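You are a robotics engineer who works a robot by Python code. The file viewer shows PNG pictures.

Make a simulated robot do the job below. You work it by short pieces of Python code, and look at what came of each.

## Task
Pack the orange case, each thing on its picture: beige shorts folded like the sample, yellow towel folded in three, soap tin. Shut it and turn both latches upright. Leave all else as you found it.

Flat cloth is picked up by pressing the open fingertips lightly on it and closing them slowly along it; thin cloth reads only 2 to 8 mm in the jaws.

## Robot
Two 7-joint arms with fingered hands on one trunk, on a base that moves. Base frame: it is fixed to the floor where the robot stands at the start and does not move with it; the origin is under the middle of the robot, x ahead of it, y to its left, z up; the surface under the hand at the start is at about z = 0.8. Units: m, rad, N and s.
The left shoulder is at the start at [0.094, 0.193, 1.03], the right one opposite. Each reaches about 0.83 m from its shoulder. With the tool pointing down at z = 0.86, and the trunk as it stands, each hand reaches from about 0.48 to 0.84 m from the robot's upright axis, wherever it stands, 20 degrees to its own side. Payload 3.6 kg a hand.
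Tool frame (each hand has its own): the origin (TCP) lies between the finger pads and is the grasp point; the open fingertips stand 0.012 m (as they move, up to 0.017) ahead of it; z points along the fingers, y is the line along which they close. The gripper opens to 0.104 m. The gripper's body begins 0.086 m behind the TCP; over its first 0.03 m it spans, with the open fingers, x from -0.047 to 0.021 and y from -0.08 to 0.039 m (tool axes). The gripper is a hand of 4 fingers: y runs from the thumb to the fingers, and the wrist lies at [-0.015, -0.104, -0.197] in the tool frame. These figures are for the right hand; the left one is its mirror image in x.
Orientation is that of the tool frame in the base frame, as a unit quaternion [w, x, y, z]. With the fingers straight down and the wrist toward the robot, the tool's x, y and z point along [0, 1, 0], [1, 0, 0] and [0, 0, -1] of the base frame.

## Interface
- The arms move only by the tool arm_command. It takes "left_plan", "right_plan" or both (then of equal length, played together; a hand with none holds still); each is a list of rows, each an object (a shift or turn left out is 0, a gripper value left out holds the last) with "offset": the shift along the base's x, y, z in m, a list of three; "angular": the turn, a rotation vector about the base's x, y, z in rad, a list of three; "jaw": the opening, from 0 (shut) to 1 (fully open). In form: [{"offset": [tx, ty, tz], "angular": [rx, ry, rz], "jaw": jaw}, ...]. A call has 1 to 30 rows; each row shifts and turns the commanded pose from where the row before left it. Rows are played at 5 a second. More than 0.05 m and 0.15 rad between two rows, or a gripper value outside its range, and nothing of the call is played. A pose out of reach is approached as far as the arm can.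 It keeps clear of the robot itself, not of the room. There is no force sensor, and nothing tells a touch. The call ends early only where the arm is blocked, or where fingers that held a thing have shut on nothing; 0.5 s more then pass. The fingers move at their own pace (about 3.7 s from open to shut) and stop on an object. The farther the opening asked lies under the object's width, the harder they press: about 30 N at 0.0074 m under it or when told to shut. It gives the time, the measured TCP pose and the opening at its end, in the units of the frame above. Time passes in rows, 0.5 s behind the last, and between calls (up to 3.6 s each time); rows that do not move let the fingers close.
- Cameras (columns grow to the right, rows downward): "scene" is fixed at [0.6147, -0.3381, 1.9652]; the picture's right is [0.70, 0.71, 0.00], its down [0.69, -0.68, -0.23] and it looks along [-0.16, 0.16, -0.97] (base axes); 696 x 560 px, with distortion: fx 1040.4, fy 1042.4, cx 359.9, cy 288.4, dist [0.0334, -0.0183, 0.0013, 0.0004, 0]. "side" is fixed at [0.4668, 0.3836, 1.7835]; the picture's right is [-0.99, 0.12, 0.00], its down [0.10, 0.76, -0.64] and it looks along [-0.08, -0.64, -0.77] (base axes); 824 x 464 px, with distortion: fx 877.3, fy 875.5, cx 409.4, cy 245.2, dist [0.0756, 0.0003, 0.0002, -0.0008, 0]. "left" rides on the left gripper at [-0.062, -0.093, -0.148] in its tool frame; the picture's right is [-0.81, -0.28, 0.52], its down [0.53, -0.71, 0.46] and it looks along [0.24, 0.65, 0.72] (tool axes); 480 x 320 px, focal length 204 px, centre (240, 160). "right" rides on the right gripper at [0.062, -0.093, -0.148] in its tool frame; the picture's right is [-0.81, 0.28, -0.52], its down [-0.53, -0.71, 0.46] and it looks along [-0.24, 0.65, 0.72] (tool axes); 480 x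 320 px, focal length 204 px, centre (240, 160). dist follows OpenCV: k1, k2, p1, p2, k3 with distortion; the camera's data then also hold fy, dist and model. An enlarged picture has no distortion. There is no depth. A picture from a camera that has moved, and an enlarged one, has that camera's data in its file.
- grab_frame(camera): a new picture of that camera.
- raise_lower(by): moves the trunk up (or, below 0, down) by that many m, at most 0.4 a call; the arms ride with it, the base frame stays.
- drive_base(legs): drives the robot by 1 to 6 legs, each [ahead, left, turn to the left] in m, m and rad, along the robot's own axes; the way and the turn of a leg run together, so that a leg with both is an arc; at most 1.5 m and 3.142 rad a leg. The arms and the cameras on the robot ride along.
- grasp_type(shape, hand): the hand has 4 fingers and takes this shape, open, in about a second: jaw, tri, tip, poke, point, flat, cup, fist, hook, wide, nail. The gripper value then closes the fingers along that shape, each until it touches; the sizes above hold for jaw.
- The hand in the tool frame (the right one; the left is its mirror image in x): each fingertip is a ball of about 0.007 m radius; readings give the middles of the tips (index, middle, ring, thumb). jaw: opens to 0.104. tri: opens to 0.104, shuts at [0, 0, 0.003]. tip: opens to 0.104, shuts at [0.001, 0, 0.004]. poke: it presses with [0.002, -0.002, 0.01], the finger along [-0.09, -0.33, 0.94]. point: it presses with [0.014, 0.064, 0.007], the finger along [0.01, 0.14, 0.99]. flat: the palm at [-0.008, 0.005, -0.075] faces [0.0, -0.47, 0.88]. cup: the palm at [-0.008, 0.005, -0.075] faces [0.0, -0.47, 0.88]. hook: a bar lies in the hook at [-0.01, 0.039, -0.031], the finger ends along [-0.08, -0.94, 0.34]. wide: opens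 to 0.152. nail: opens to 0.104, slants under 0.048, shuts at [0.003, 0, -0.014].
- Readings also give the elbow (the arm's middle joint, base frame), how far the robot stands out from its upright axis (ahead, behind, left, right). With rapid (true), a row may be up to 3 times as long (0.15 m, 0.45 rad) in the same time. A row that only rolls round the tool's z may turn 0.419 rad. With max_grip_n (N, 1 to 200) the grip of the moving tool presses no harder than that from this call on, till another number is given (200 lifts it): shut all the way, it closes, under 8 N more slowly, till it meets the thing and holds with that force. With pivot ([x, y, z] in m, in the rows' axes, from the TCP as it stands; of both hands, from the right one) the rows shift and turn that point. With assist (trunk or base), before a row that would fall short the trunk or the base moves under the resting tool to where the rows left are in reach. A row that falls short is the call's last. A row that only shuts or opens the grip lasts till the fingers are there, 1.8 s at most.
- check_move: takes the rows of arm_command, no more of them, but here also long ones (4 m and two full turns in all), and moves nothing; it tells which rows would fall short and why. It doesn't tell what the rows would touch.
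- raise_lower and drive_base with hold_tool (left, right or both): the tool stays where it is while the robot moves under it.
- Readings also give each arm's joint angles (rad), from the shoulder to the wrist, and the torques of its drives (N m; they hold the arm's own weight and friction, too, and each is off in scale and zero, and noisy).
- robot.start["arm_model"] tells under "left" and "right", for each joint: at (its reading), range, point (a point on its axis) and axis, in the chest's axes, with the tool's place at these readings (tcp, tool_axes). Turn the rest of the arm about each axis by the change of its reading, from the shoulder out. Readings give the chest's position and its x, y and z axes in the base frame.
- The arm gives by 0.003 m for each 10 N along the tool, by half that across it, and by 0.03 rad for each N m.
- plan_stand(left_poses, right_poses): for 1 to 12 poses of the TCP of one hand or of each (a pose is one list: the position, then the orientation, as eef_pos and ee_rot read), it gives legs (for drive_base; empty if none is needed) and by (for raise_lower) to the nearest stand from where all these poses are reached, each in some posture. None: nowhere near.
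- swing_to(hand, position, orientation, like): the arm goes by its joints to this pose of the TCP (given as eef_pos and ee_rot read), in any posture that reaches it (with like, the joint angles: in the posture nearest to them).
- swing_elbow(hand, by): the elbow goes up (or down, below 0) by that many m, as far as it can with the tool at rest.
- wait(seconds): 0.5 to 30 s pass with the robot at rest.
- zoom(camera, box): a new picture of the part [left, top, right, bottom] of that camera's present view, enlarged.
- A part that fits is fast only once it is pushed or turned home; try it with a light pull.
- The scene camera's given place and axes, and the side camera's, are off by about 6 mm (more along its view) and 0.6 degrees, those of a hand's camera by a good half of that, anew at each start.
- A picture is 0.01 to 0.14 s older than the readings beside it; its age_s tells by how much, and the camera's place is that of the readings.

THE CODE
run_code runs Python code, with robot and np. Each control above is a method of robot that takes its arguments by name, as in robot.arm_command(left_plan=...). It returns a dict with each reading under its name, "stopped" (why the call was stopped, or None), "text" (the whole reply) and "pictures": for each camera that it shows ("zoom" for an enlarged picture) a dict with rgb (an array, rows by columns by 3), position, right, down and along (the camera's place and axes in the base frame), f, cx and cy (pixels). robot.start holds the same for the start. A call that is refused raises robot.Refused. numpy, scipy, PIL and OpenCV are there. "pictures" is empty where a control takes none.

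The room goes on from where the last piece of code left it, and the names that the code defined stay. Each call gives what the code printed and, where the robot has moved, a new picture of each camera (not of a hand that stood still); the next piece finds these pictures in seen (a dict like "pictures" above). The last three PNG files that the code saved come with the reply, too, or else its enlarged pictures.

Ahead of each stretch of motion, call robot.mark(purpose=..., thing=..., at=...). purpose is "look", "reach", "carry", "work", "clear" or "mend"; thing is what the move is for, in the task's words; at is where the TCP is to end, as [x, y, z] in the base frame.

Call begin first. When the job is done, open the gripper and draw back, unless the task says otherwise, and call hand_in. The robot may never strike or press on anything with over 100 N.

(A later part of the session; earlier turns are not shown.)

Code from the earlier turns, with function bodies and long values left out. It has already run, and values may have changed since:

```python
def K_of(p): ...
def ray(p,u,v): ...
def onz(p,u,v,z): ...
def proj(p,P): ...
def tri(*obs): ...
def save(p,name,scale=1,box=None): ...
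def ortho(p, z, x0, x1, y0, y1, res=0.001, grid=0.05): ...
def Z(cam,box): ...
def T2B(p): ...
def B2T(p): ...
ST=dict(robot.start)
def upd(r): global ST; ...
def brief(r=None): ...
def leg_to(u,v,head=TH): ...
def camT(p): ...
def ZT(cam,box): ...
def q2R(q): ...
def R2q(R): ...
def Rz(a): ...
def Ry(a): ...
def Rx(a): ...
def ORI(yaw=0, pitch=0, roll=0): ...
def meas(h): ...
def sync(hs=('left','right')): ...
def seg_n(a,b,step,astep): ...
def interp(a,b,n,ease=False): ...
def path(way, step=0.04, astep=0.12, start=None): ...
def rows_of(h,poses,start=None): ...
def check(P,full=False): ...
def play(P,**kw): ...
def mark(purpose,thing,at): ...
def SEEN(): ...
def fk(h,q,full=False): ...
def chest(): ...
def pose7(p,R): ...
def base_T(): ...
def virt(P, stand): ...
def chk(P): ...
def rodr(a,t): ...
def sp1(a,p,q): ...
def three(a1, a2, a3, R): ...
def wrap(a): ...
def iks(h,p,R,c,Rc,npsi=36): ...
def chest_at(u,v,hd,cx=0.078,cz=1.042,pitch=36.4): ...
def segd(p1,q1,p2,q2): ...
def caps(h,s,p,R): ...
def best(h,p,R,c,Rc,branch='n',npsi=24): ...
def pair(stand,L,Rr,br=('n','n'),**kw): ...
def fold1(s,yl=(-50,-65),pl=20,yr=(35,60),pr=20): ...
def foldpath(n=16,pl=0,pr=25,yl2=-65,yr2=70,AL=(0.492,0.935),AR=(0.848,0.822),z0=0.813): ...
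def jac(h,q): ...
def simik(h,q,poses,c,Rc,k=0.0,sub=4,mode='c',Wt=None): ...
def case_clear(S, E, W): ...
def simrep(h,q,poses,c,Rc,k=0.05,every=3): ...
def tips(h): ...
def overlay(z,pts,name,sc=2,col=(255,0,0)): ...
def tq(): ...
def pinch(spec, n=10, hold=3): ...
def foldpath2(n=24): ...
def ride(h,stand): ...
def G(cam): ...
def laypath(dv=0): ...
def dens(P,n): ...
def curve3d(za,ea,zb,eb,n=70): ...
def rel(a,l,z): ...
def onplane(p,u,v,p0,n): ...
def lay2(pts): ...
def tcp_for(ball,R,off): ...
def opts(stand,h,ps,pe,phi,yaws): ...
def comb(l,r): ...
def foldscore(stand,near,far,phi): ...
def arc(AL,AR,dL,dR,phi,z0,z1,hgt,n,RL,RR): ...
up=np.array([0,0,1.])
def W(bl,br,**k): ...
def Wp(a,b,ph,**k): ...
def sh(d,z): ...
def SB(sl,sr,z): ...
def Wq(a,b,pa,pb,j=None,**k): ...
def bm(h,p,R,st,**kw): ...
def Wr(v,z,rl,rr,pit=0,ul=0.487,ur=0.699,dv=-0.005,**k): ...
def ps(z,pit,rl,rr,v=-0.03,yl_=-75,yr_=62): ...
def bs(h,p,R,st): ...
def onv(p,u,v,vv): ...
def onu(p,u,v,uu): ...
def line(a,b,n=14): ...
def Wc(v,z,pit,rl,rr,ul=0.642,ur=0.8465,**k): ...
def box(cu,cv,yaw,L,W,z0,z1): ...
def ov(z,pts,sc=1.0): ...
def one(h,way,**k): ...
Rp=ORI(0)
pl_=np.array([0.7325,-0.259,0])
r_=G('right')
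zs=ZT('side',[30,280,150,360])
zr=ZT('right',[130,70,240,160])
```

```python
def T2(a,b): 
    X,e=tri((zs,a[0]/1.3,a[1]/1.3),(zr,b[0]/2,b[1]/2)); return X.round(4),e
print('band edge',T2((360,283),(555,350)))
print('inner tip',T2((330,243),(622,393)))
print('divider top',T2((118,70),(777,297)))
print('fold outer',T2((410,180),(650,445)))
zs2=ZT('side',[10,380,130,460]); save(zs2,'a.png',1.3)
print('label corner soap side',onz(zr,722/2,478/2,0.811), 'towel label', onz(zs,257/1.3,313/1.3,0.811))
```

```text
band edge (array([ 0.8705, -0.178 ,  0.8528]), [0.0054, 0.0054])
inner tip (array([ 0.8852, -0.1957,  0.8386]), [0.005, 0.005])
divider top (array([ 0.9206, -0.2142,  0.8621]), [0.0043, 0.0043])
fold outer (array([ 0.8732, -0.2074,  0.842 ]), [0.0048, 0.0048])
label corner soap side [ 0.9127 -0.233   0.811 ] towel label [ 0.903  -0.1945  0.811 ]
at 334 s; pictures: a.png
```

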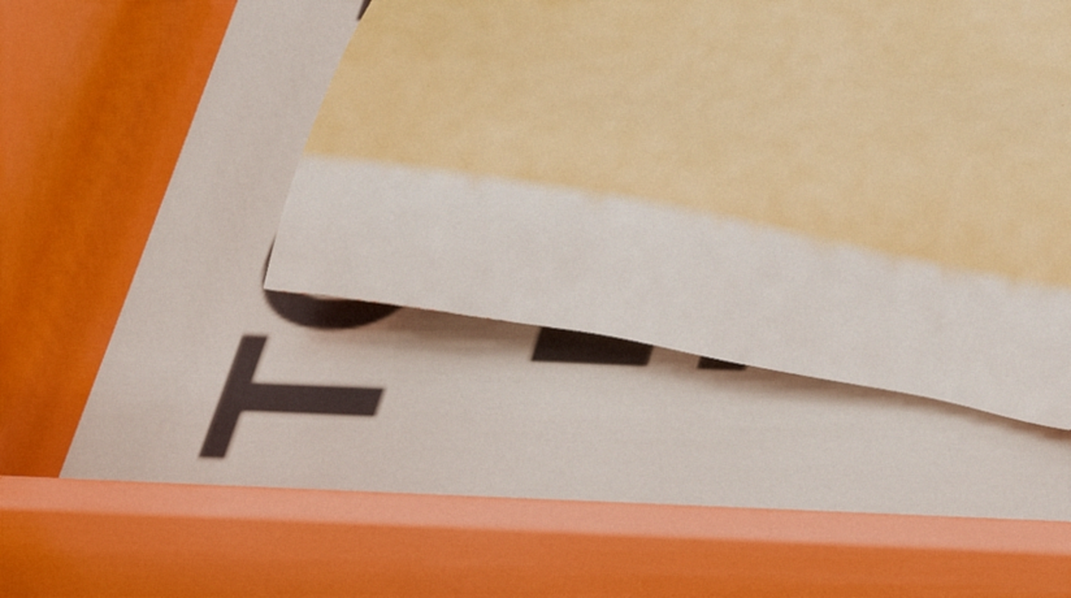

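```python
sc_=G('scene'); zsc=ZT('scene',[320,330,620,560])
o=ortho(zsc,0.816,0.55,0.82,-0.24,0.04,0.0004,0.02); save(o,'a.png')
zs=ZT('side',[10,280,320,464]); o=ortho(zs,0.816,0.55,0.93,-0.24,0.04,0.0005,0.02); save(o,'b.png')
Rs=ORI(0,1)
way=[dict(right=([0.736,-0.13,0.91],Rs,1.0),step=0.035),dict(right=([0.737,-0.088,0.852],Rs,1.0),step=0.025),dict(right=([0.737,-0.088,0.8295],Rs,1.0),n=4),dict(right=([0.737,-0.054,0.8295],Rs,1.0),n=5)]
P=one('right',way); r=check(P); c,Rc=chest(); _=simrep('right',np.array(ST['right_joint angles']),P['right'],c,Rc,every=4)
```

```text
every row is in reach
right fingertips at the last pose, as now bent (base frame): [[0.775, -0.189, 0.828], [0.772, -0.206, 0.827], [0.77, -0.222, 0.83], [0.658, -0.174, 0.827]]
r 0 E [ 0.383 -0.37   1.059] W [ 0.628 -0.238  1.137] clear 0.137 mg 0.68 [ 2.29  0.77 -1.34  1.04  1.11 -1.31  0.59]
r 4 E [ 0.4   -0.302  1.04 ] W [ 0.628 -0.131  1.086] clear 0.103 mg 0.75 [ 2.21  0.55 -1.36  0.97  1.   -1.26  0.78]
r 8 E [ 0.401 -0.28   1.015] W [ 0.629 -0.103  1.036] clear 0.067 mg 0.82 [ 2.13  0.48 -1.37  0.92  0.94 -1.19  0.84]
r 12 E [ 0.401 -0.267  1.009] W [ 0.629 -0.089  1.025] clear 0.058 mg 0.83 [ 2.1   0.44 -1.36  0.88  0.91 -1.17  0.84]
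r 15 E [ 0.401 -0.246  1.01 ] W [ 0.629 -0.069  1.025] clear 0.059 mg 0.77 [ 2.11  0.37 -1.35  0.81  0.9  -1.17  0.84]
right min clear 0.058 min margin 0.68
at 334 s; pictures: scene, side, a.png, b.png
```

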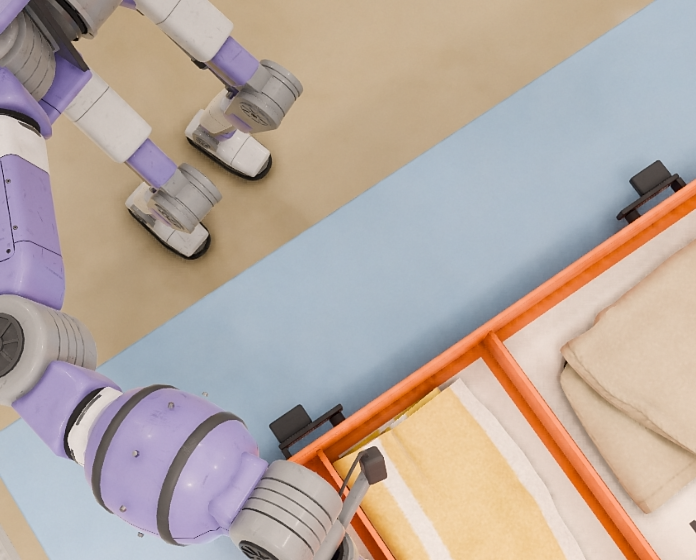

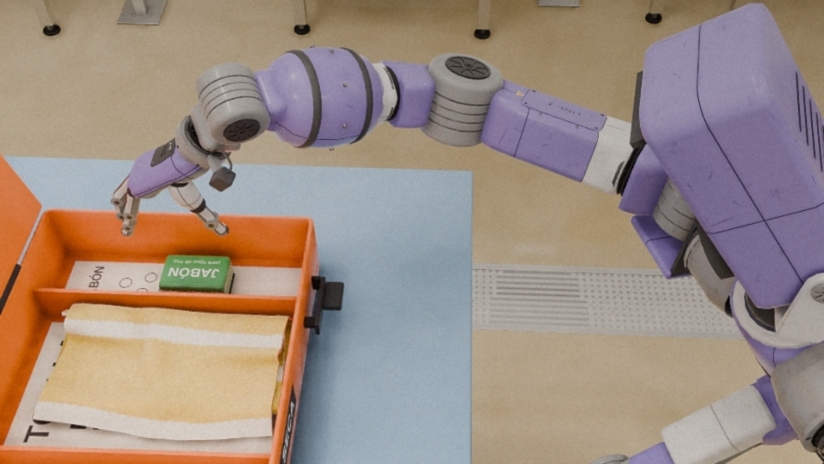

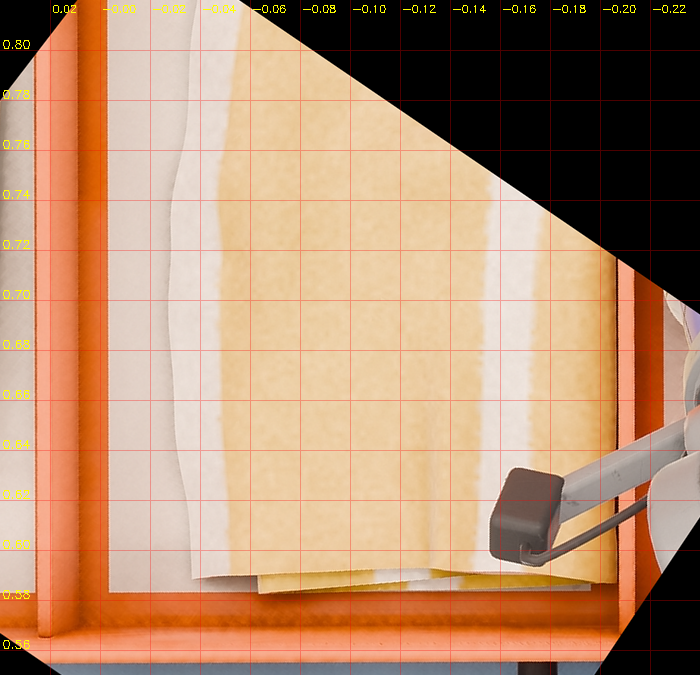

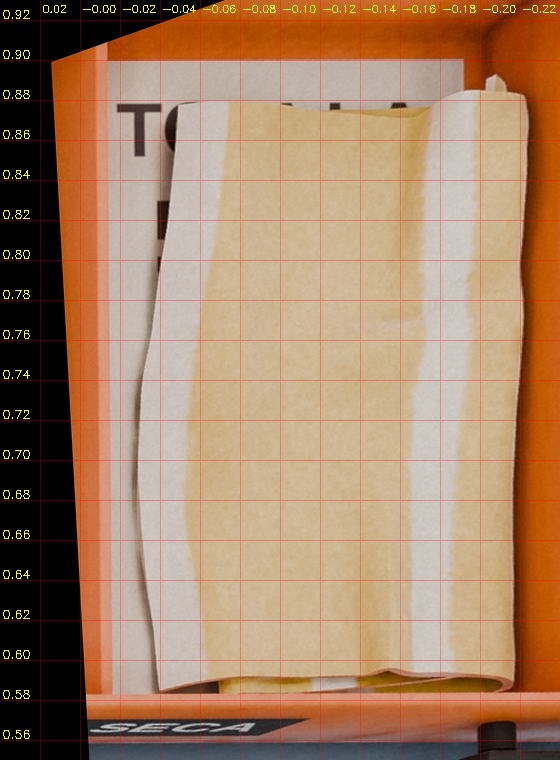

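```python
mark('mend','yellow towel',[0.737,-0.054,0.8295])
r=play(one('right',way[:3])); tq()
dz=meas('right')[0][2]-0.8295; print('deflection',dz)
if 0.0012<dz<0.006:
    r=play(one('right',[dict(right=([0.737,-0.072,0.8295],ORI(1.5,1),1.0),n=3)]))
zsc=ZT('scene',[320,330,620,560]); o=ortho(zsc,0.816,0.55,0.82,-0.24,0.04,0.0004,0.02); save(o,'a.png')
zs=ZT('side',[10,280,320,464]); save(zs,'b.png',1.3)
```

```text
err {'right': (array([-0.0005,  0.0006,  0.    ]), 0.004)} w {'right': 0.1} t 336.3
["right joints allow a turn about the tool's z of: [0.698, -0.873]"]
tqL [10.06, -1.16, 6.33, -0.23, -0.14, 0.68, 0.02] tqR [19.84, 0.5, 5.7, 0.89, -0.43, 0.31, 0.15]
tipsL [[-0.0061, 0.0209, 0.0038], [0.0114, 0.0203, 0.0042], [0.0273, 0.0216, -0.0002], [0.0003, -0.0219, 0.0032]]
tipsR [[0.0058, 0.0596, 0.0026], [-0.0113, 0.0589, 0.0041], [-0.0272, 0.0601, 0.001], [-0.0006, -0.0595, 0.0014]]
deflection 0.0
at 336 s; pictures: scene, right, side, a.png, b.png
```

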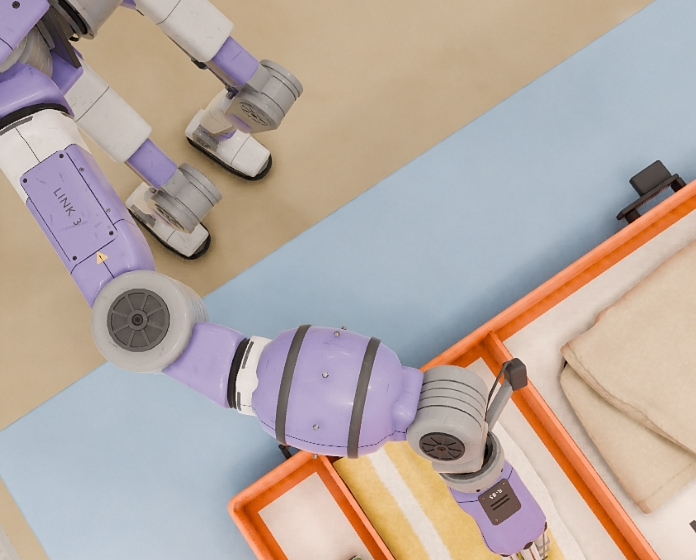

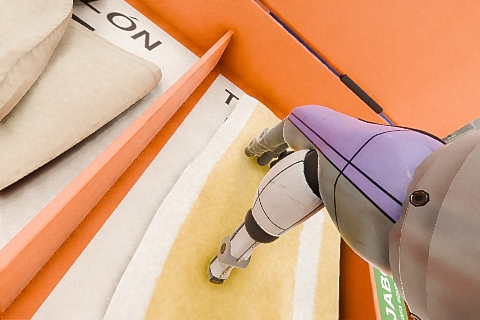

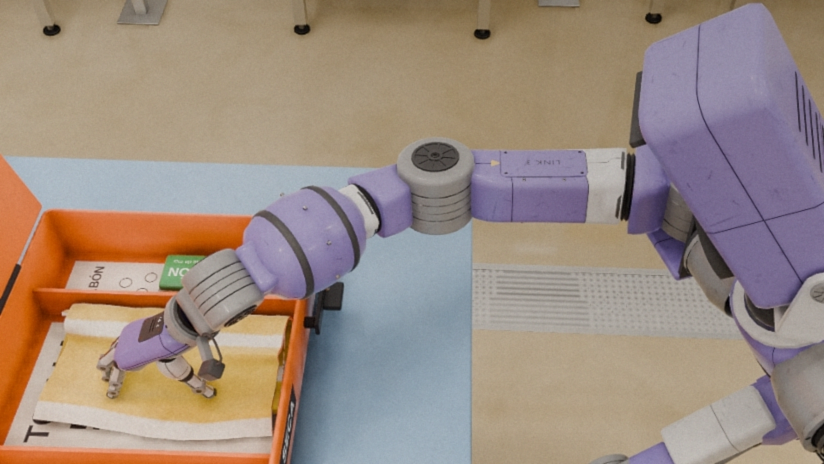

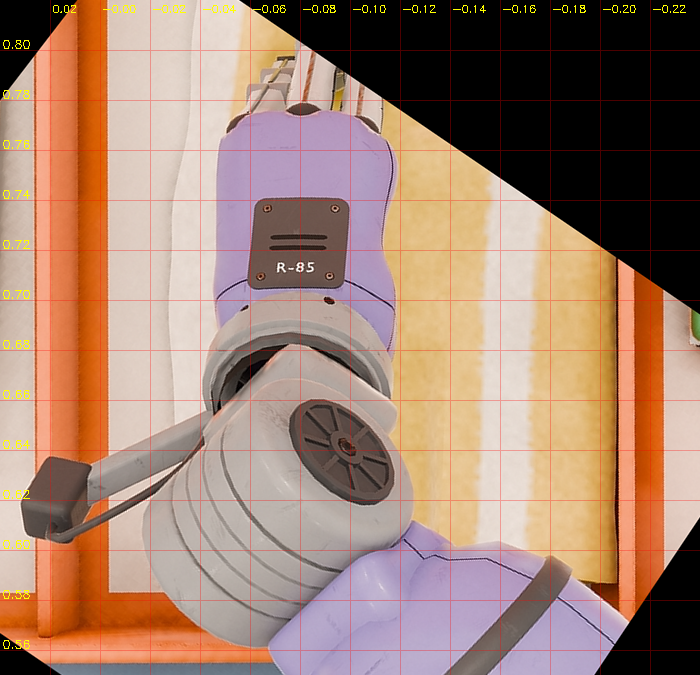

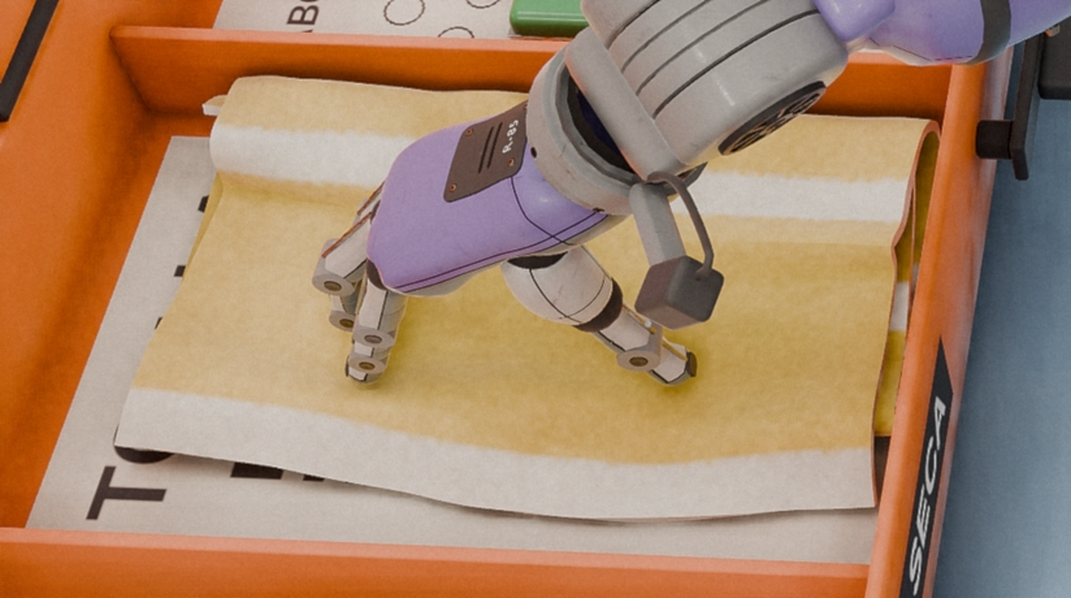

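```python
zc=0.8262
r=play(one('right',[dict(right=([0.737,-0.088,zc],Rs,1.0),n=2)])); dz=meas('right')[0][2]-zc; print('deflection',dz, ST['right_joint torques'])
if dz<0.0014:
    zc-=0.002; r=play(one('right',[dict(right=([0.737,-0.088,zc],Rs,1.0),n=1)])); dz=meas('right')[0][2]-zc; print('deflection',dz, ST['right_joint torques'])
if 0.0012<dz<0.006:
    r=play(one('right',[dict(right=([0.737,-0.071,zc],ORI(1.5,1),1.0),n=3)]))
zs=ZT('side',[10,280,320,464]); save(zs,'b.png',1.3)
```

```text
err {'right': (array([0.0002, 0.0002, 0.0013]), 0.005)} w {'right': 0.0997} t 337.2
["right joints allow a turn about the tool's z of: [0.698, -0.873]"]
deflection 0.0012999999999999678 [18.76, 0.16, 4.95, 0.57, -0.33, 0.2, 0.08]
err {'right': (array([ 0.0002, -0.0001,  0.0019]), 0.005)} w {'right': 0.0954} t 338.0
["right joints allow a turn about the tool's z of: [0.698, -0.873]"]
deflection 0.0018999999999999018 [17.39, 0.38, 5.1, 0.75, -0.12, 0.21, 0.12]
err {'right': (array([-0.    , -0.0012,  0.0019]), 0.004)} w {'right': 0.0944} t 339.2
["right joints allow a turn about the tool's z of: [0.524, -0.873]"]
at 339 s; pictures: scene, right, side, b.png
```

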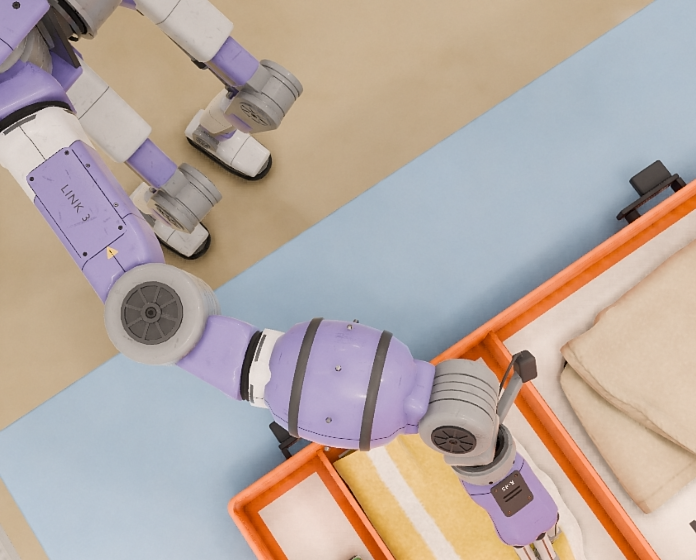

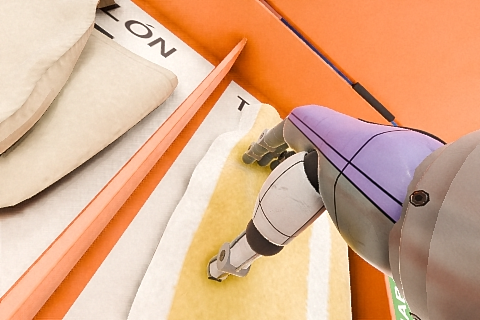

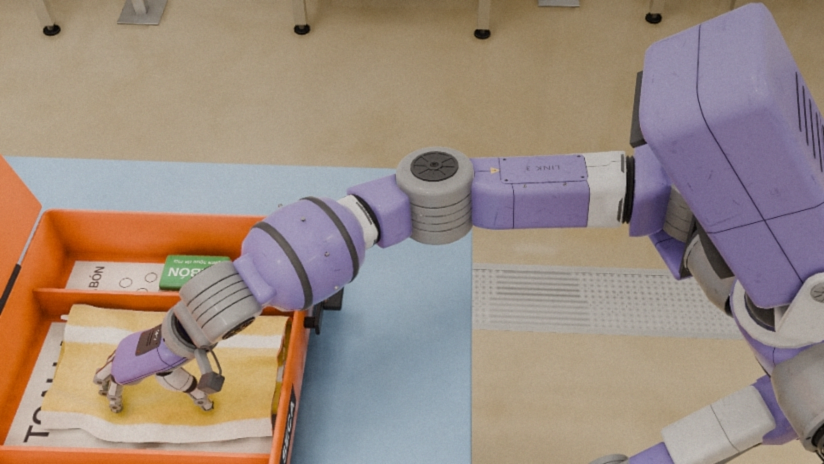

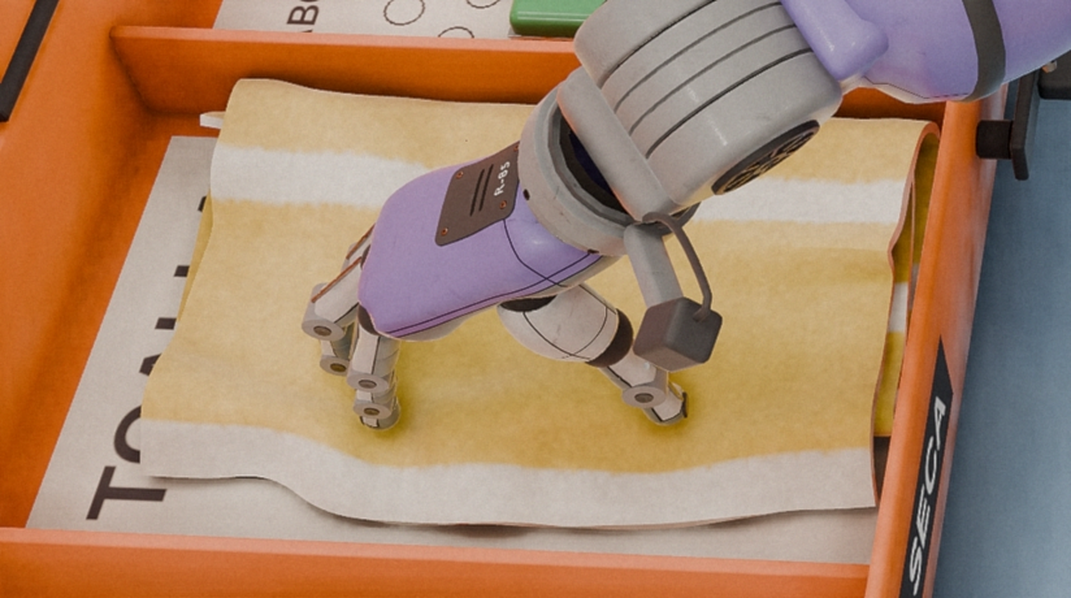

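```python
tq(); print(tips('right'))
r=play(one('right',[dict(right=([0.737,-0.071,zc+0.0005],ORI(1.5,4),1.0),n=2)]),max_grip_n=200); tq(); print(tips('right'))
r=play(one('right',[dict(right=([0.737,-0.057,zc+0.0005],ORI(-2,4),1.0),n=3)])); print(tips('right'))
zs2=ZT('side',[10,280,320,464]); save(zs2,'b.png',1.3)
```

```text
tqL [9.97, -1.4, 6.03, -0.32, -0.13, 0.65, 0.04] tqR [17.98, -1.57, 5.33, 1.4, 0.15, 0.51, 0.16]
tipsL [[-0.0061, 0.0209, 0.0038], [0.0114, 0.0203, 0.0042], [0.0273, 0.0216, -0.0002], [0.0003, -0.0219, 0.0032]]
tipsR [[0.0052, 0.0514, 0.005], [-0.0117, 0.0587, 0.0041], [-0.0272, 0.0601, 0.001], [0.0004, -0.0597, 0.0007]]
[[ 0.7883 -0.0658  0.822 ]
 [ 0.796  -0.0826  0.823 ]
 [ 0.7977 -0.098   0.8262]
 [ 0.6773 -0.0731  0.8244]]
err {'right': (array([-0.0007,  0.0005,  0.0018]), 0.003)} w {'right': 0.0904} t 342.3
["right joints allow a turn about the tool's z of: [0.698, -0.873]"]
tqL [9.97, -1.39, 6.12, -0.31, -0.17, 0.68, 0.08] tqR [18.13, 0.02, 5.35, 0.09, -0.36, 0.1, 0.02]
tipsL [[-0.0061, 0.0209, 0.0038], [0.0114, 0.0203, 0.0042], [0.0273, 0.0216, -0.0002], [0.0003, -0.0219, 0.0032]]
tipsR [[0.0055, 0.0486, 0.0042], [-0.0105, 0.0588, 0.0047], [-0.0272, 0.0601, 0.001], [0.0, -0.0553, 0.0014]]
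[[ 0.7849 -0.0637  0.8256]
 [ 0.7955 -0.0795  0.8258]
 [ 0.797  -0.0962  0.8295]
 [ 0.6812 -0.0719  0.8214]]
err {'right': (array([-0.0005,  0.0001,  0.0003]), 0.006)} w {'right': 0.0924} t 343.6
["right joints allow a turn about the tool's z of: [0.524, -0.873]"]
[[ 0.7949 -0.0525  0.8264]
 [ 0.7949 -0.0701  0.8252]
 [ 0.7956 -0.0862  0.8279]
 [ 0.6817 -0.053   0.8195]]
at 344 s; pictures: scene, right, side, b.png
```

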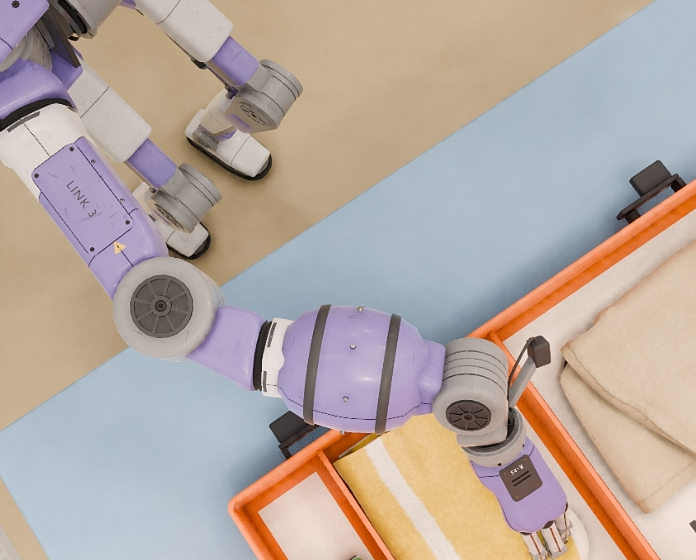

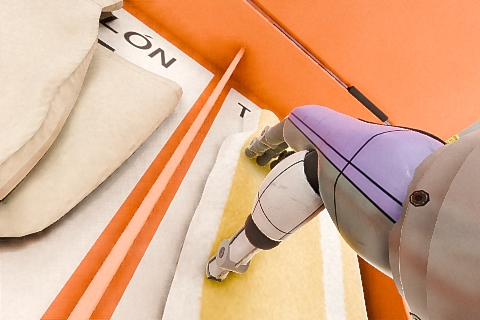

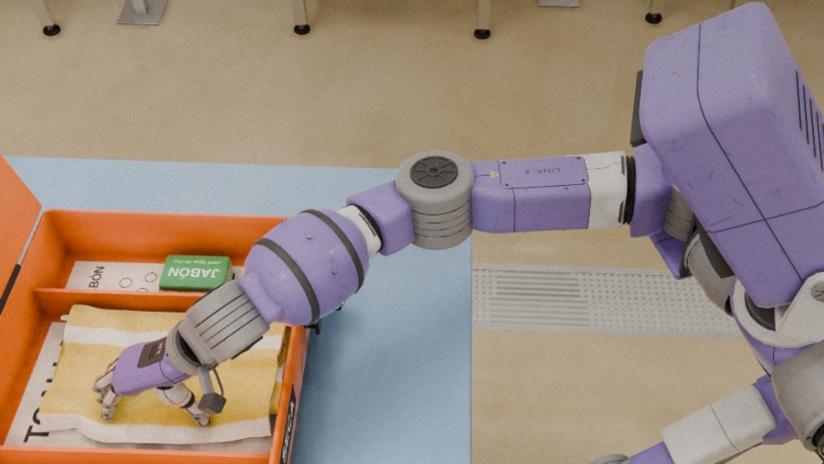

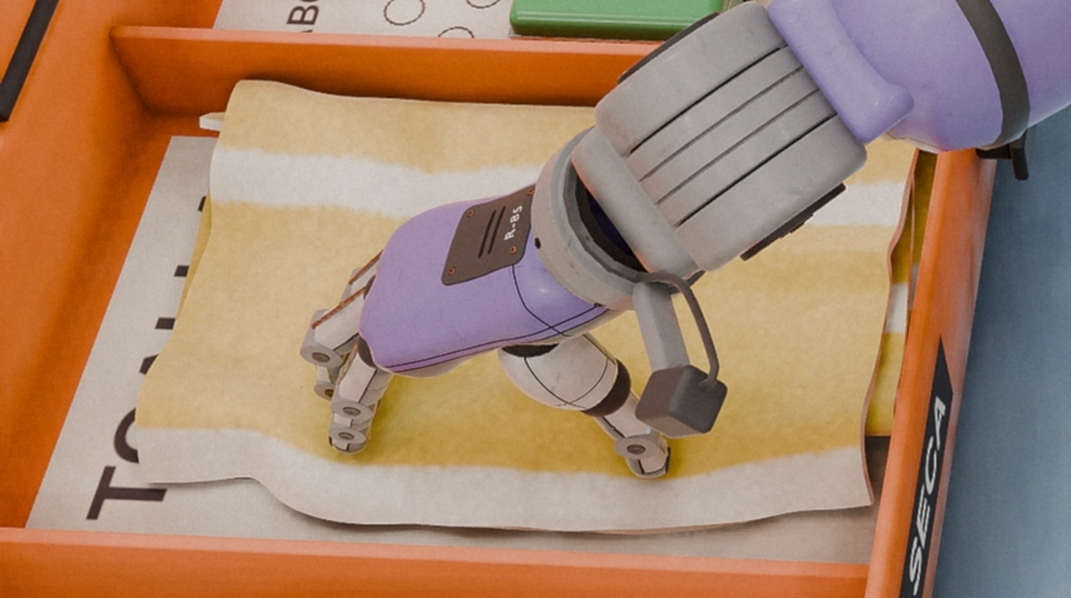

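```python
mark('clear','yellow towel',[0.72,-0.09,0.96])
r=play(one('right',[dict(right=([0.737,-0.057,0.85],ORI(-2,4),1.0),n=2),dict(right=([0.715,-0.085,0.96],ORI(0,8),1.0),n=4)]))
zs=ZT('side',[30,280,150,360]); r_=G('right'); save(r_,'b.png',2)
zs2=ZT('side',[10,280,320,464]); save(zs2,'a.png',1.3)
zsc=ZT('scene',[320,330,620,560]); save(zsc,'c.png',1.3)
```

```text
err {'right': (array([-0.0003, -0.0002,  0.0004]), 0.001)} w {'right': 0.096} t 346.1
["right joints allow a turn about the tool's z of: [0.873, -1.222]"]
at 348 s; pictures: scene, right, side, b.png, a.png, c.png
```

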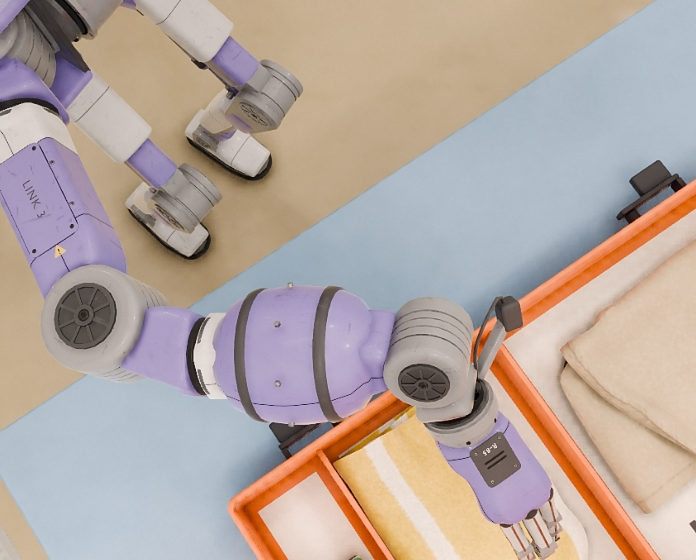

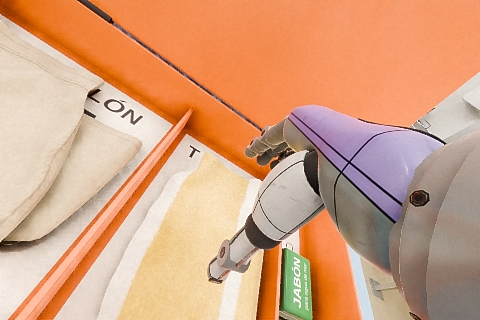

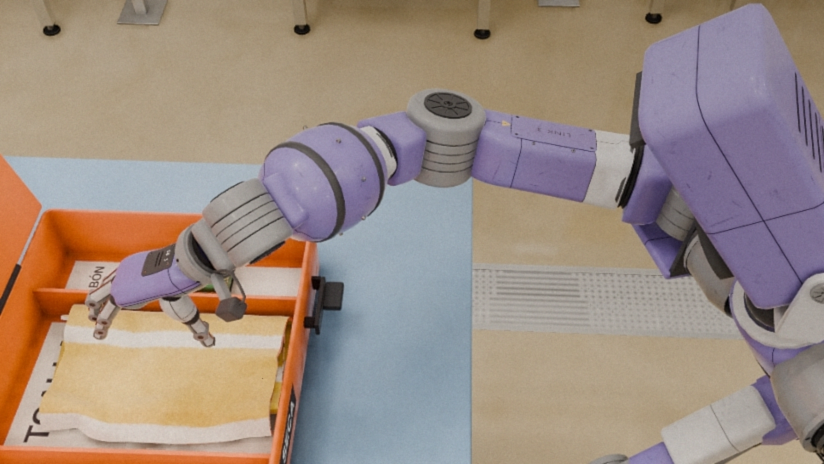

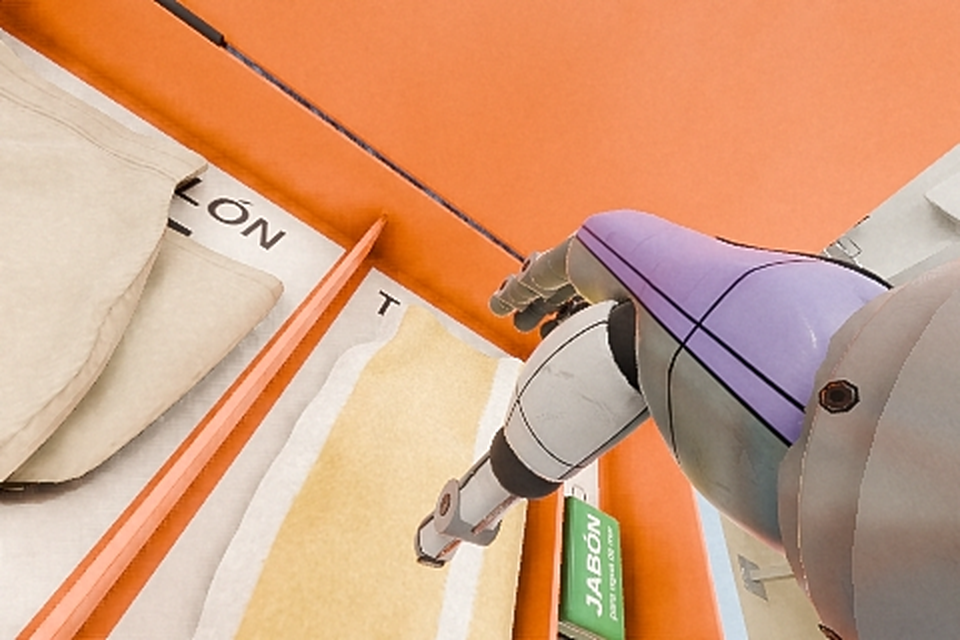

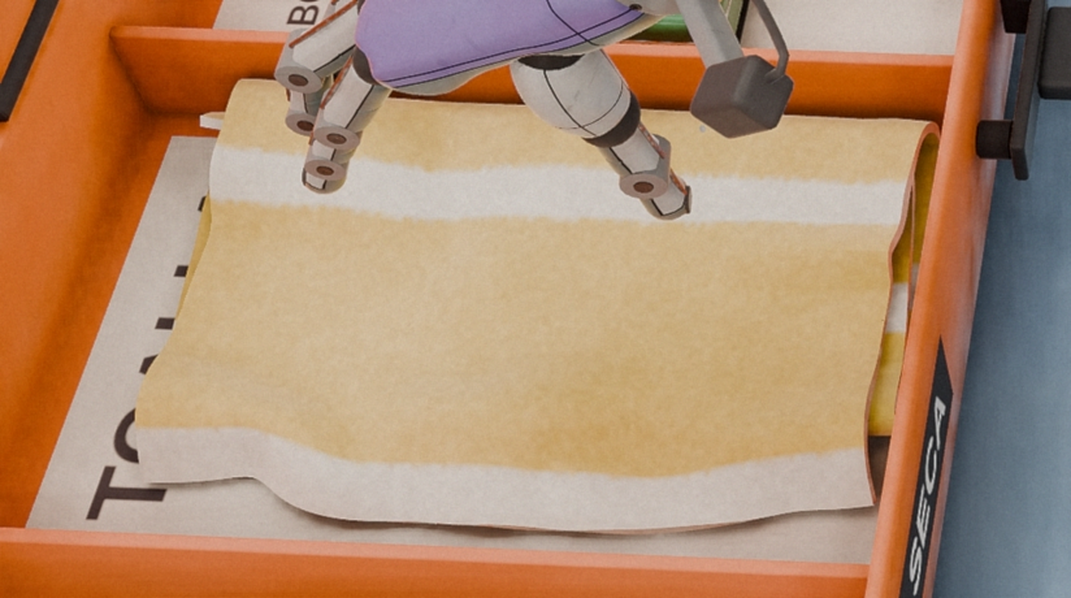

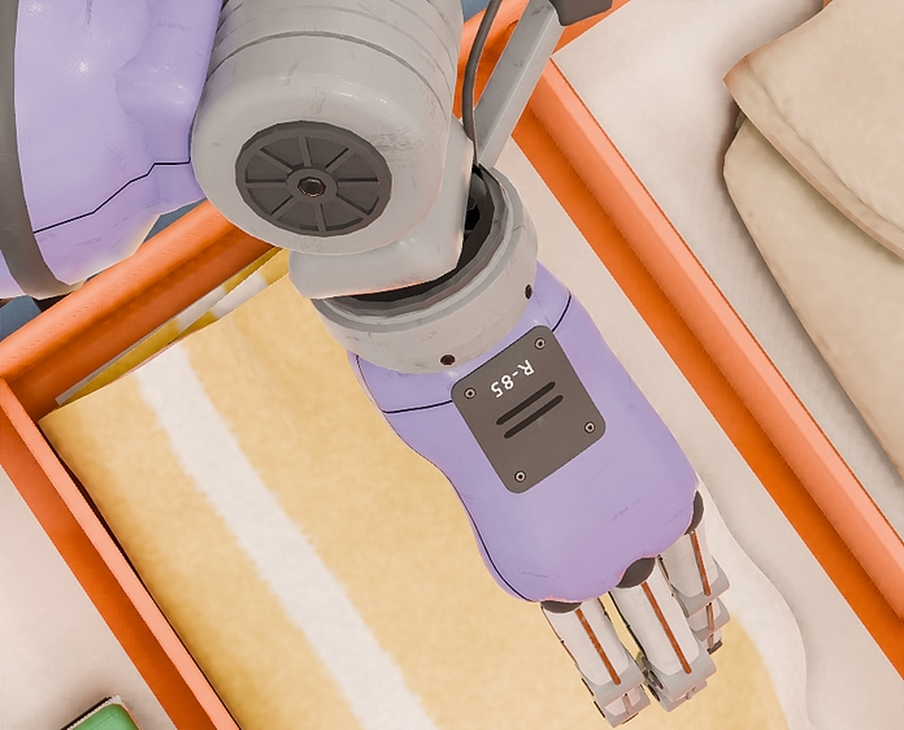

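```python
def cam_at(h,pic,p,R):
    p0,R0=meas(h); A=R@R0.T; d=dict(pic)
    d['position']=p+A@(np.array(pic['position'])-p0)
    for k in('right','down','along'): d[k]=A@np.array(pic[k])
    return d
old=cam_at('right',r_,np.array([0.8464,-0.1808,1.1299]),Rz(0.254)@Rx(15)@Ry(-12)@ORI(64))
def onplane(p,u,v,o0,n):
    o,r=ray(p,u,v); return o+r*((o0-o)@n)/(r@n)
for lean in(10,12.5,15):
    n=np.array([-np.cos(np.radians(lean)),0,np.sin(np.radians(lean))]); o0=np.array([0.94,0,0.90])
    print(lean,{k:onplane(old,x/2.4,y/2.4,o0,n).round(3).tolist() for k,(x,y) in dict(corner=(622,33),hingeL=(412,240),edge=(920,288),legL=(750,137),legR=(845,217),cL=(795,108),cR=(888,172),peg=(680,72)).items()})
zh=ZT('side',[0,220,100,330]); save(zh,'a.png')
print(chest(), ST['trunk travel left (down, up)'])
```

```text
10 {'corner': [1.003, 0.336, 1.259], 'hingeL': [0.94, 0.364, 0.9], 'edge': [1.004, -0.123, 1.262], 'legL': [1.004, 0.06, 1.263], 'legR': [1.004, -0.055, 1.264], 'cL': [1.01, 0.052, 1.296], 'cR': [1.01, -0.047, 1.296], 'peg': [1.005, 0.194, 1.266]}
12.5 {'corner': [1.02, 0.371, 1.26], 'hingeL': [0.94, 0.364, 0.9], 'edge': [1.021, -0.114, 1.263], 'legL': [1.021, 0.079, 1.265], 'legR': [1.021, -0.043, 1.266], 'cL': [1.029, 0.072, 1.299], 'cR': [1.029, -0.033, 1.3], 'peg': [1.022, 0.222, 1.268]}
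15 {'corner': [1.037, 0.408, 1.261], 'hingeL': [0.94, 0.364, 0.9], 'edge': [1.038, -0.106, 1.265], 'legL': [1.038, 0.099, 1.267], 'legR': [1.038, -0.03, 1.268], 'cL': [1.048, 0.094, 1.303], 'cR': [1.048, -0.018, 1.304], 'peg': [1.039, 0.251, 1.27]}
(array([ 0.0091, -0.0888,  1.0435]), array([[ 0.7596, -0.335 ,  0.5575],
       [ 0.2701,  0.9422,  0.1982],
       [-0.5918,  0.0001,  0.8061]])) [-0.26, 0.276]
at 350 s; pictures: a.png
```

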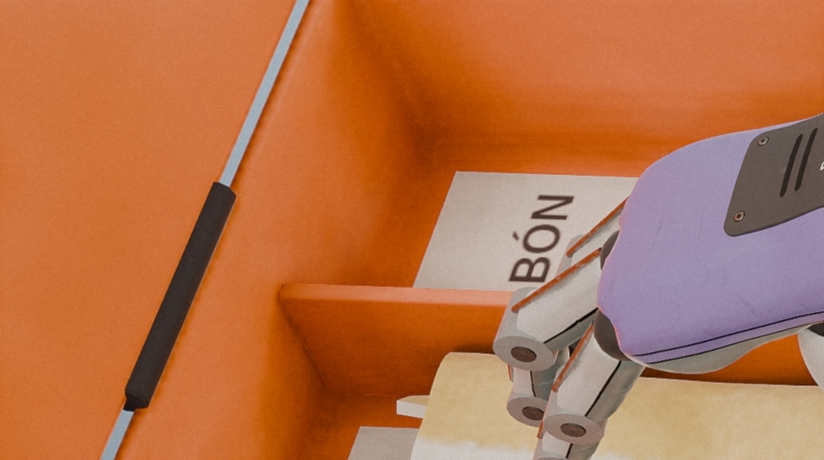

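```python
HG=np.array([0.94,0.018,0.903]); RB=0.409
def bar(phi): a=np.radians(phi); return HG+RB*np.array([-np.cos(a),0,np.sin(a)])
def hold(phi,th,psi=0,depth=0.010):
    R=ORI(0,90-th)@Ry(psi); return bar(phi)+R[:,2]*depth,R
print(bar(102.5),bar(74),bar(0)); print(hold(0,60,10)[1].round(2))
res=[]
for hd in(20,28,36):
  for v0 in(-0.1,-0.04,0.02,0.08,0.14):
    for th0 in(30,40):
      A=(0.15,v0,hd); a=bs('right',*hold(102.5,th0),A)
      if a<0.3: continue
      B=(0.15-0.21,v0,hd)
      e=[(min(bs('right',*hold(ph,t,ps_),B) for ph,t in((40,th0+10),(20,(th0+the)/2+5),(0,the))),the,ps_) for the in(55,70) for ps_ in(-15,0,15)]
      e.sort(reverse=True); res.append((min(a,e[0][0]),a,e[0],A,th0))
res.sort(key=lambda x:-x[0])
for x in res[:12]: print(x)
```

```text
[1.0285 0.018  1.3023] [0.8273 0.018  1.2962] [0.531 0.018 0.903]
[[-0.09  0.87  0.49]
 [ 0.98  0.    0.17]
 [ 0.15  0.5  -0.85]]
(0.23, 0.5, (0.23, 70, 0), (0.15, 0.02, 20), 30)
(0.23, 0.58, (0.23, 55, -15), (0.15, -0.1, 36), 30)
(0.22, 0.57, (0.22, 55, -15), (0.15, -0.04, 28), 30)
(0.21, 0.59, (0.21, 70, -15), (0.15, 0.08, 20), 30)
(0.2, 0.67, (0.2, 70, -15), (0.15, -0.04, 36), 30)
(0.19, 0.64, (0.19, 70, -15), (0.15, 0.02, 28), 30)
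(0.17, 0.48, (0.17, 55, -15), (0.15, -0.04, 36), 40)
(0.15, 0.61, (0.15, 70, -15), (0.15, 0.14, 20), 30)
(0.15, 0.3, (0.15, 70, -15), (0.15, 0.14, 20), 40)
(0.13, 0.45, (0.13, 70, 0), (0.15, 0.02, 28), 40)
(0.12, 0.68, (0.12, 70, -15), (0.15, 0.08, 28), 30)
(0.12, 0.71, (0.12, 70, -15), (0.15, 0.02, 36), 30)
at 350 s; pictures: none, as the robot has not moved
```

```python
A=(0.148,0.02,20); Bs=(0.148-0.21,0.02,20)
pg,Rg=hold(102.5,30); pre=pg-np.array([0.10,0,-0.02])
V=virt({'right':[(pre,Rg,0.35)]},A); print(V['right'][0][0])
P0=one('right',[dict(right=([0.70,-0.12,1.08],ORI(0,28),0.35),step=0.045,astep=0.13),dict(right=V['right'][0],step=0.045,astep=0.13)]); print(len(P0['right']))
r=check(P0); c,Rc=chest(); o0=simrep('right',np.array(ST['right_joint angles']),P0['right'],c,Rc,every=4)
cA,RA=chest_at(*A); o1=simrep('right',o0[-1][0],[(pre+(pg-pre)*s,Rg,None) for s in(0.25,0.5,0.75,1)],cA,RA,every=4)
def th_of(ph): return float(np.interp(ph,[0,20,45,73],[68,56,42,30]))
arcB=[hold(ph,th_of(ph))+(None,) for ph in np.linspace(70,0,24)]
cB,RBm=chest_at(*Bs); o2=simrep('right',o1[-1][0],arcB,cB,RBm,every=3)
Pv={'right':P0['right'][::3]+[P0['right'][-1]]+virt({'right':[(pg,Rg,None)]},A)['right']+virt({'right':arcB[::2]+[arcB[-1]]},Bs)['right']}
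r=chk(Pv)
```

```text
[ 0.7238 -0.1256  1.3173]
9
every row is in reach
right fingertips at the last pose, as now bent (base frame): [[0.722, -0.253, 1.367], [0.719, -0.269, 1.367], [0.715, -0.285, 1.369], [0.662, -0.248, 1.266]]
r 0 E [ 0.391 -0.332  1.079] W [ 0.559 -0.112  1.164] clear 0.154 mg 0.61 [ 2.36  0.64 -1.39  1.31  0.87 -1.36  0.99]
r 4 E [ 0.376 -0.36   1.115] W [ 0.503 -0.136  1.248] clear 0.194 mg 0.45 [ 2.51  0.72 -1.33  1.47  0.62 -1.34  1.01]
r 8 E [ 0.37  -0.332  1.153] W [ 0.501 -0.139  1.325] clear 0.228 mg 0.33 [ 2.64  0.61 -1.27  1.25  0.39 -1.12  0.94]
right min clear 0.154 min margin 0.33
r 0 E [ 0.588 -0.176  1.151] W [0.739 0.003 1.32 ] clear 0.155 mg 0.34 [ 2.62  0.56 -1.27  1.11  0.37 -1.03  0.92]
r 3 E [ 0.586 -0.1    1.159] W [0.814 0.003 1.305] clear 0.160 mg 0.35 [ 2.61  0.31 -1.25  0.5   0.39 -0.66  0.79]
right min clear 0.155 min margin 0.34
r 0 E [ 0.385 -0.138  1.143] W [0.586 0.003 1.295] clear 0.211 mg 0.40 [ 2.57  0.44 -1.25  0.8   0.35 -0.83  0.87]
r 3 E [ 0.386 -0.191  1.121] W [0.528 0.003 1.283] clear 0.192 mg 0.45 [ 2.51  0.62 -1.21  1.25  0.37 -1.13  0.93]
r 6 E [ 0.383 -0.221  1.104] W [0.476 0.003 1.261] clear 0.179 mg 0.51 [ 2.46  0.72 -1.17  1.57  0.4  -1.36  0.99]
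r 9 E [ 0.379 -0.242  1.086] W [0.431 0.003 1.232] clear 0.168 mg 0.47 [ 2.39  0.79 -1.14  1.81  0.44 -1.54  1.06]
r 12 E [ 0.377 -0.254  1.068] W [0.396 0.003 1.199] clear 0.156 mg 0.32 [ 2.32  0.84 -1.12  2.01  0.49 -1.68  1.14]
r 15 E [ 0.375 -0.264  1.048] W [0.372 0.003 1.16 ] clear 0.143 mg 0.23 [ 2.23  0.88 -1.13  2.16  0.52 -1.78  1.24]
r 18 E [ 0.371 -0.271  1.024] W [0.359 0.003 1.117] clear 0.130 mg 0.19 [ 2.12  0.91 -1.15  2.26  0.52 -1.82  1.33]
r 21 E [ 0.366 -0.278  0.999] W [0.358 0.003 1.07 ] clear 0.119 mg 0.21 [ 2.01  0.93 -1.19  2.3   0.5  -1.8   1.41]
r 23 E [ 0.362 -0.281  0.983] W [0.364 0.003 1.037] clear 0.111 mg 0.22 [ 1.93  0.94 -1.23  2.29  0.47 -1.75  1.45]
right min clear 0.111 min margin 0.19
every row is in reach
at 352 s; pictures: scene, side
```

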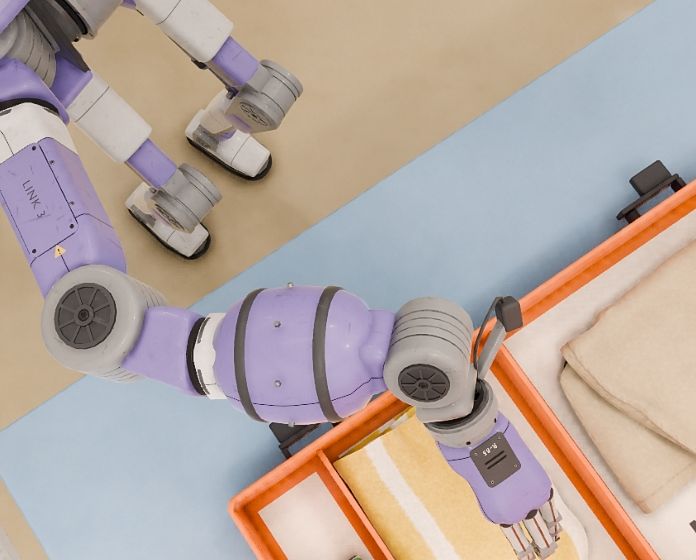

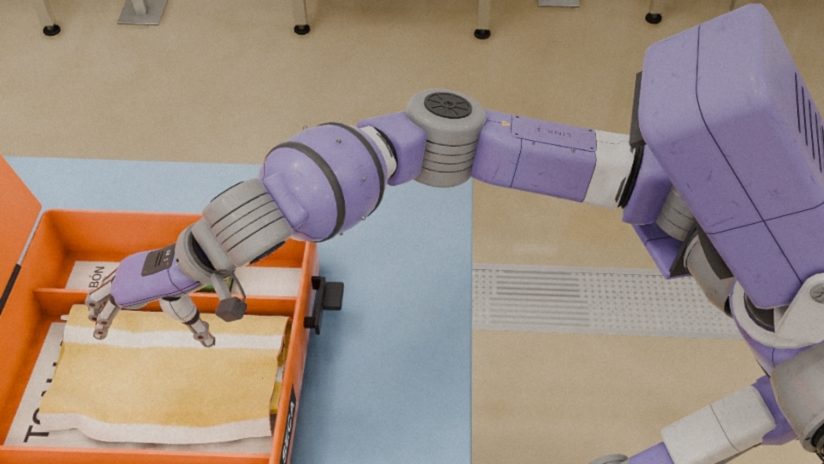

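```python
print(brief())
print(base_T())
print(pre, pg, Rg)
```

```text
stopped None t 346.1 base [-0.0854, -0.1043, 0.162] trunk [-0.26, 0.276]
left T [0.3137 0.4203 1.0001] q [0.002, 0.709, 0.705, -0.001] w 0.0294 j [2.342, 1.325, -1.196, 1.714, 1.536, -1.44, 0.23]
right T [ 0.7147 -0.0852  0.9604] q [0.054, 0.766, 0.639, 0.045] w 0.096 j [2.32, 0.571, -1.398, 1.166, 0.941, -1.347, 0.935]
None
(np.float64(-0.0653747112028892), np.float64(-0.11788891862740465), np.float64(19.581916281119337))
[0.9372 0.018  1.3173] [1.0372 0.018  1.2973] [[ 0.     0.5    0.866]
 [ 1.     0.     0.   ]
 [ 0.     0.866 -0.5  ]]
at 352 s; pictures: none, as the robot has not moved
```

```python
sc=G('scene'); sd=G('side')
save(sc,'a.png',1.5); save(sd,'b.png',1.4)
for p,R,j in P0['right']: print(np.round(p,3),np.round(R[:,2],2),j)
check(P0)
print(A,Bs)
```

```text
[ 0.71  -0.097  1.   ] [ 0.25 -0.   -0.97] 0.35
[ 0.705 -0.108  1.04 ] [ 0.36 -0.   -0.93] 0.35
[ 0.7  -0.12  1.08] [ 0.47 -0.   -0.88] 0.35
[ 0.704 -0.121  1.12 ] [ 0.55 -0.   -0.84] 0.35
[ 0.708 -0.122  1.159] [ 0.62 -0.   -0.78] 0.35
[ 0.712 -0.123  1.199] [ 0.69 -0.   -0.72] 0.35
[ 0.716 -0.124  1.238] [ 0.76 -0.   -0.65] 0.35
[ 0.72  -0.125  1.278] [ 0.82 -0.01 -0.58] 0.35
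[ 0.724 -0.126  1.317] [ 0.87 -0.01 -0.5 ] 0.35
every row is in reach
right fingertips at the last pose, as now bent (base frame): [[0.722, -0.253, 1.367], [0.719, -0.269, 1.367], [0.715, -0.285, 1.369], [0.662, -0.248, 1.266]]
(0.148, 0.02, 20) (-0.062, 0.02, 20)
at 355 s; pictures: scene, side, a.png, b.png
```

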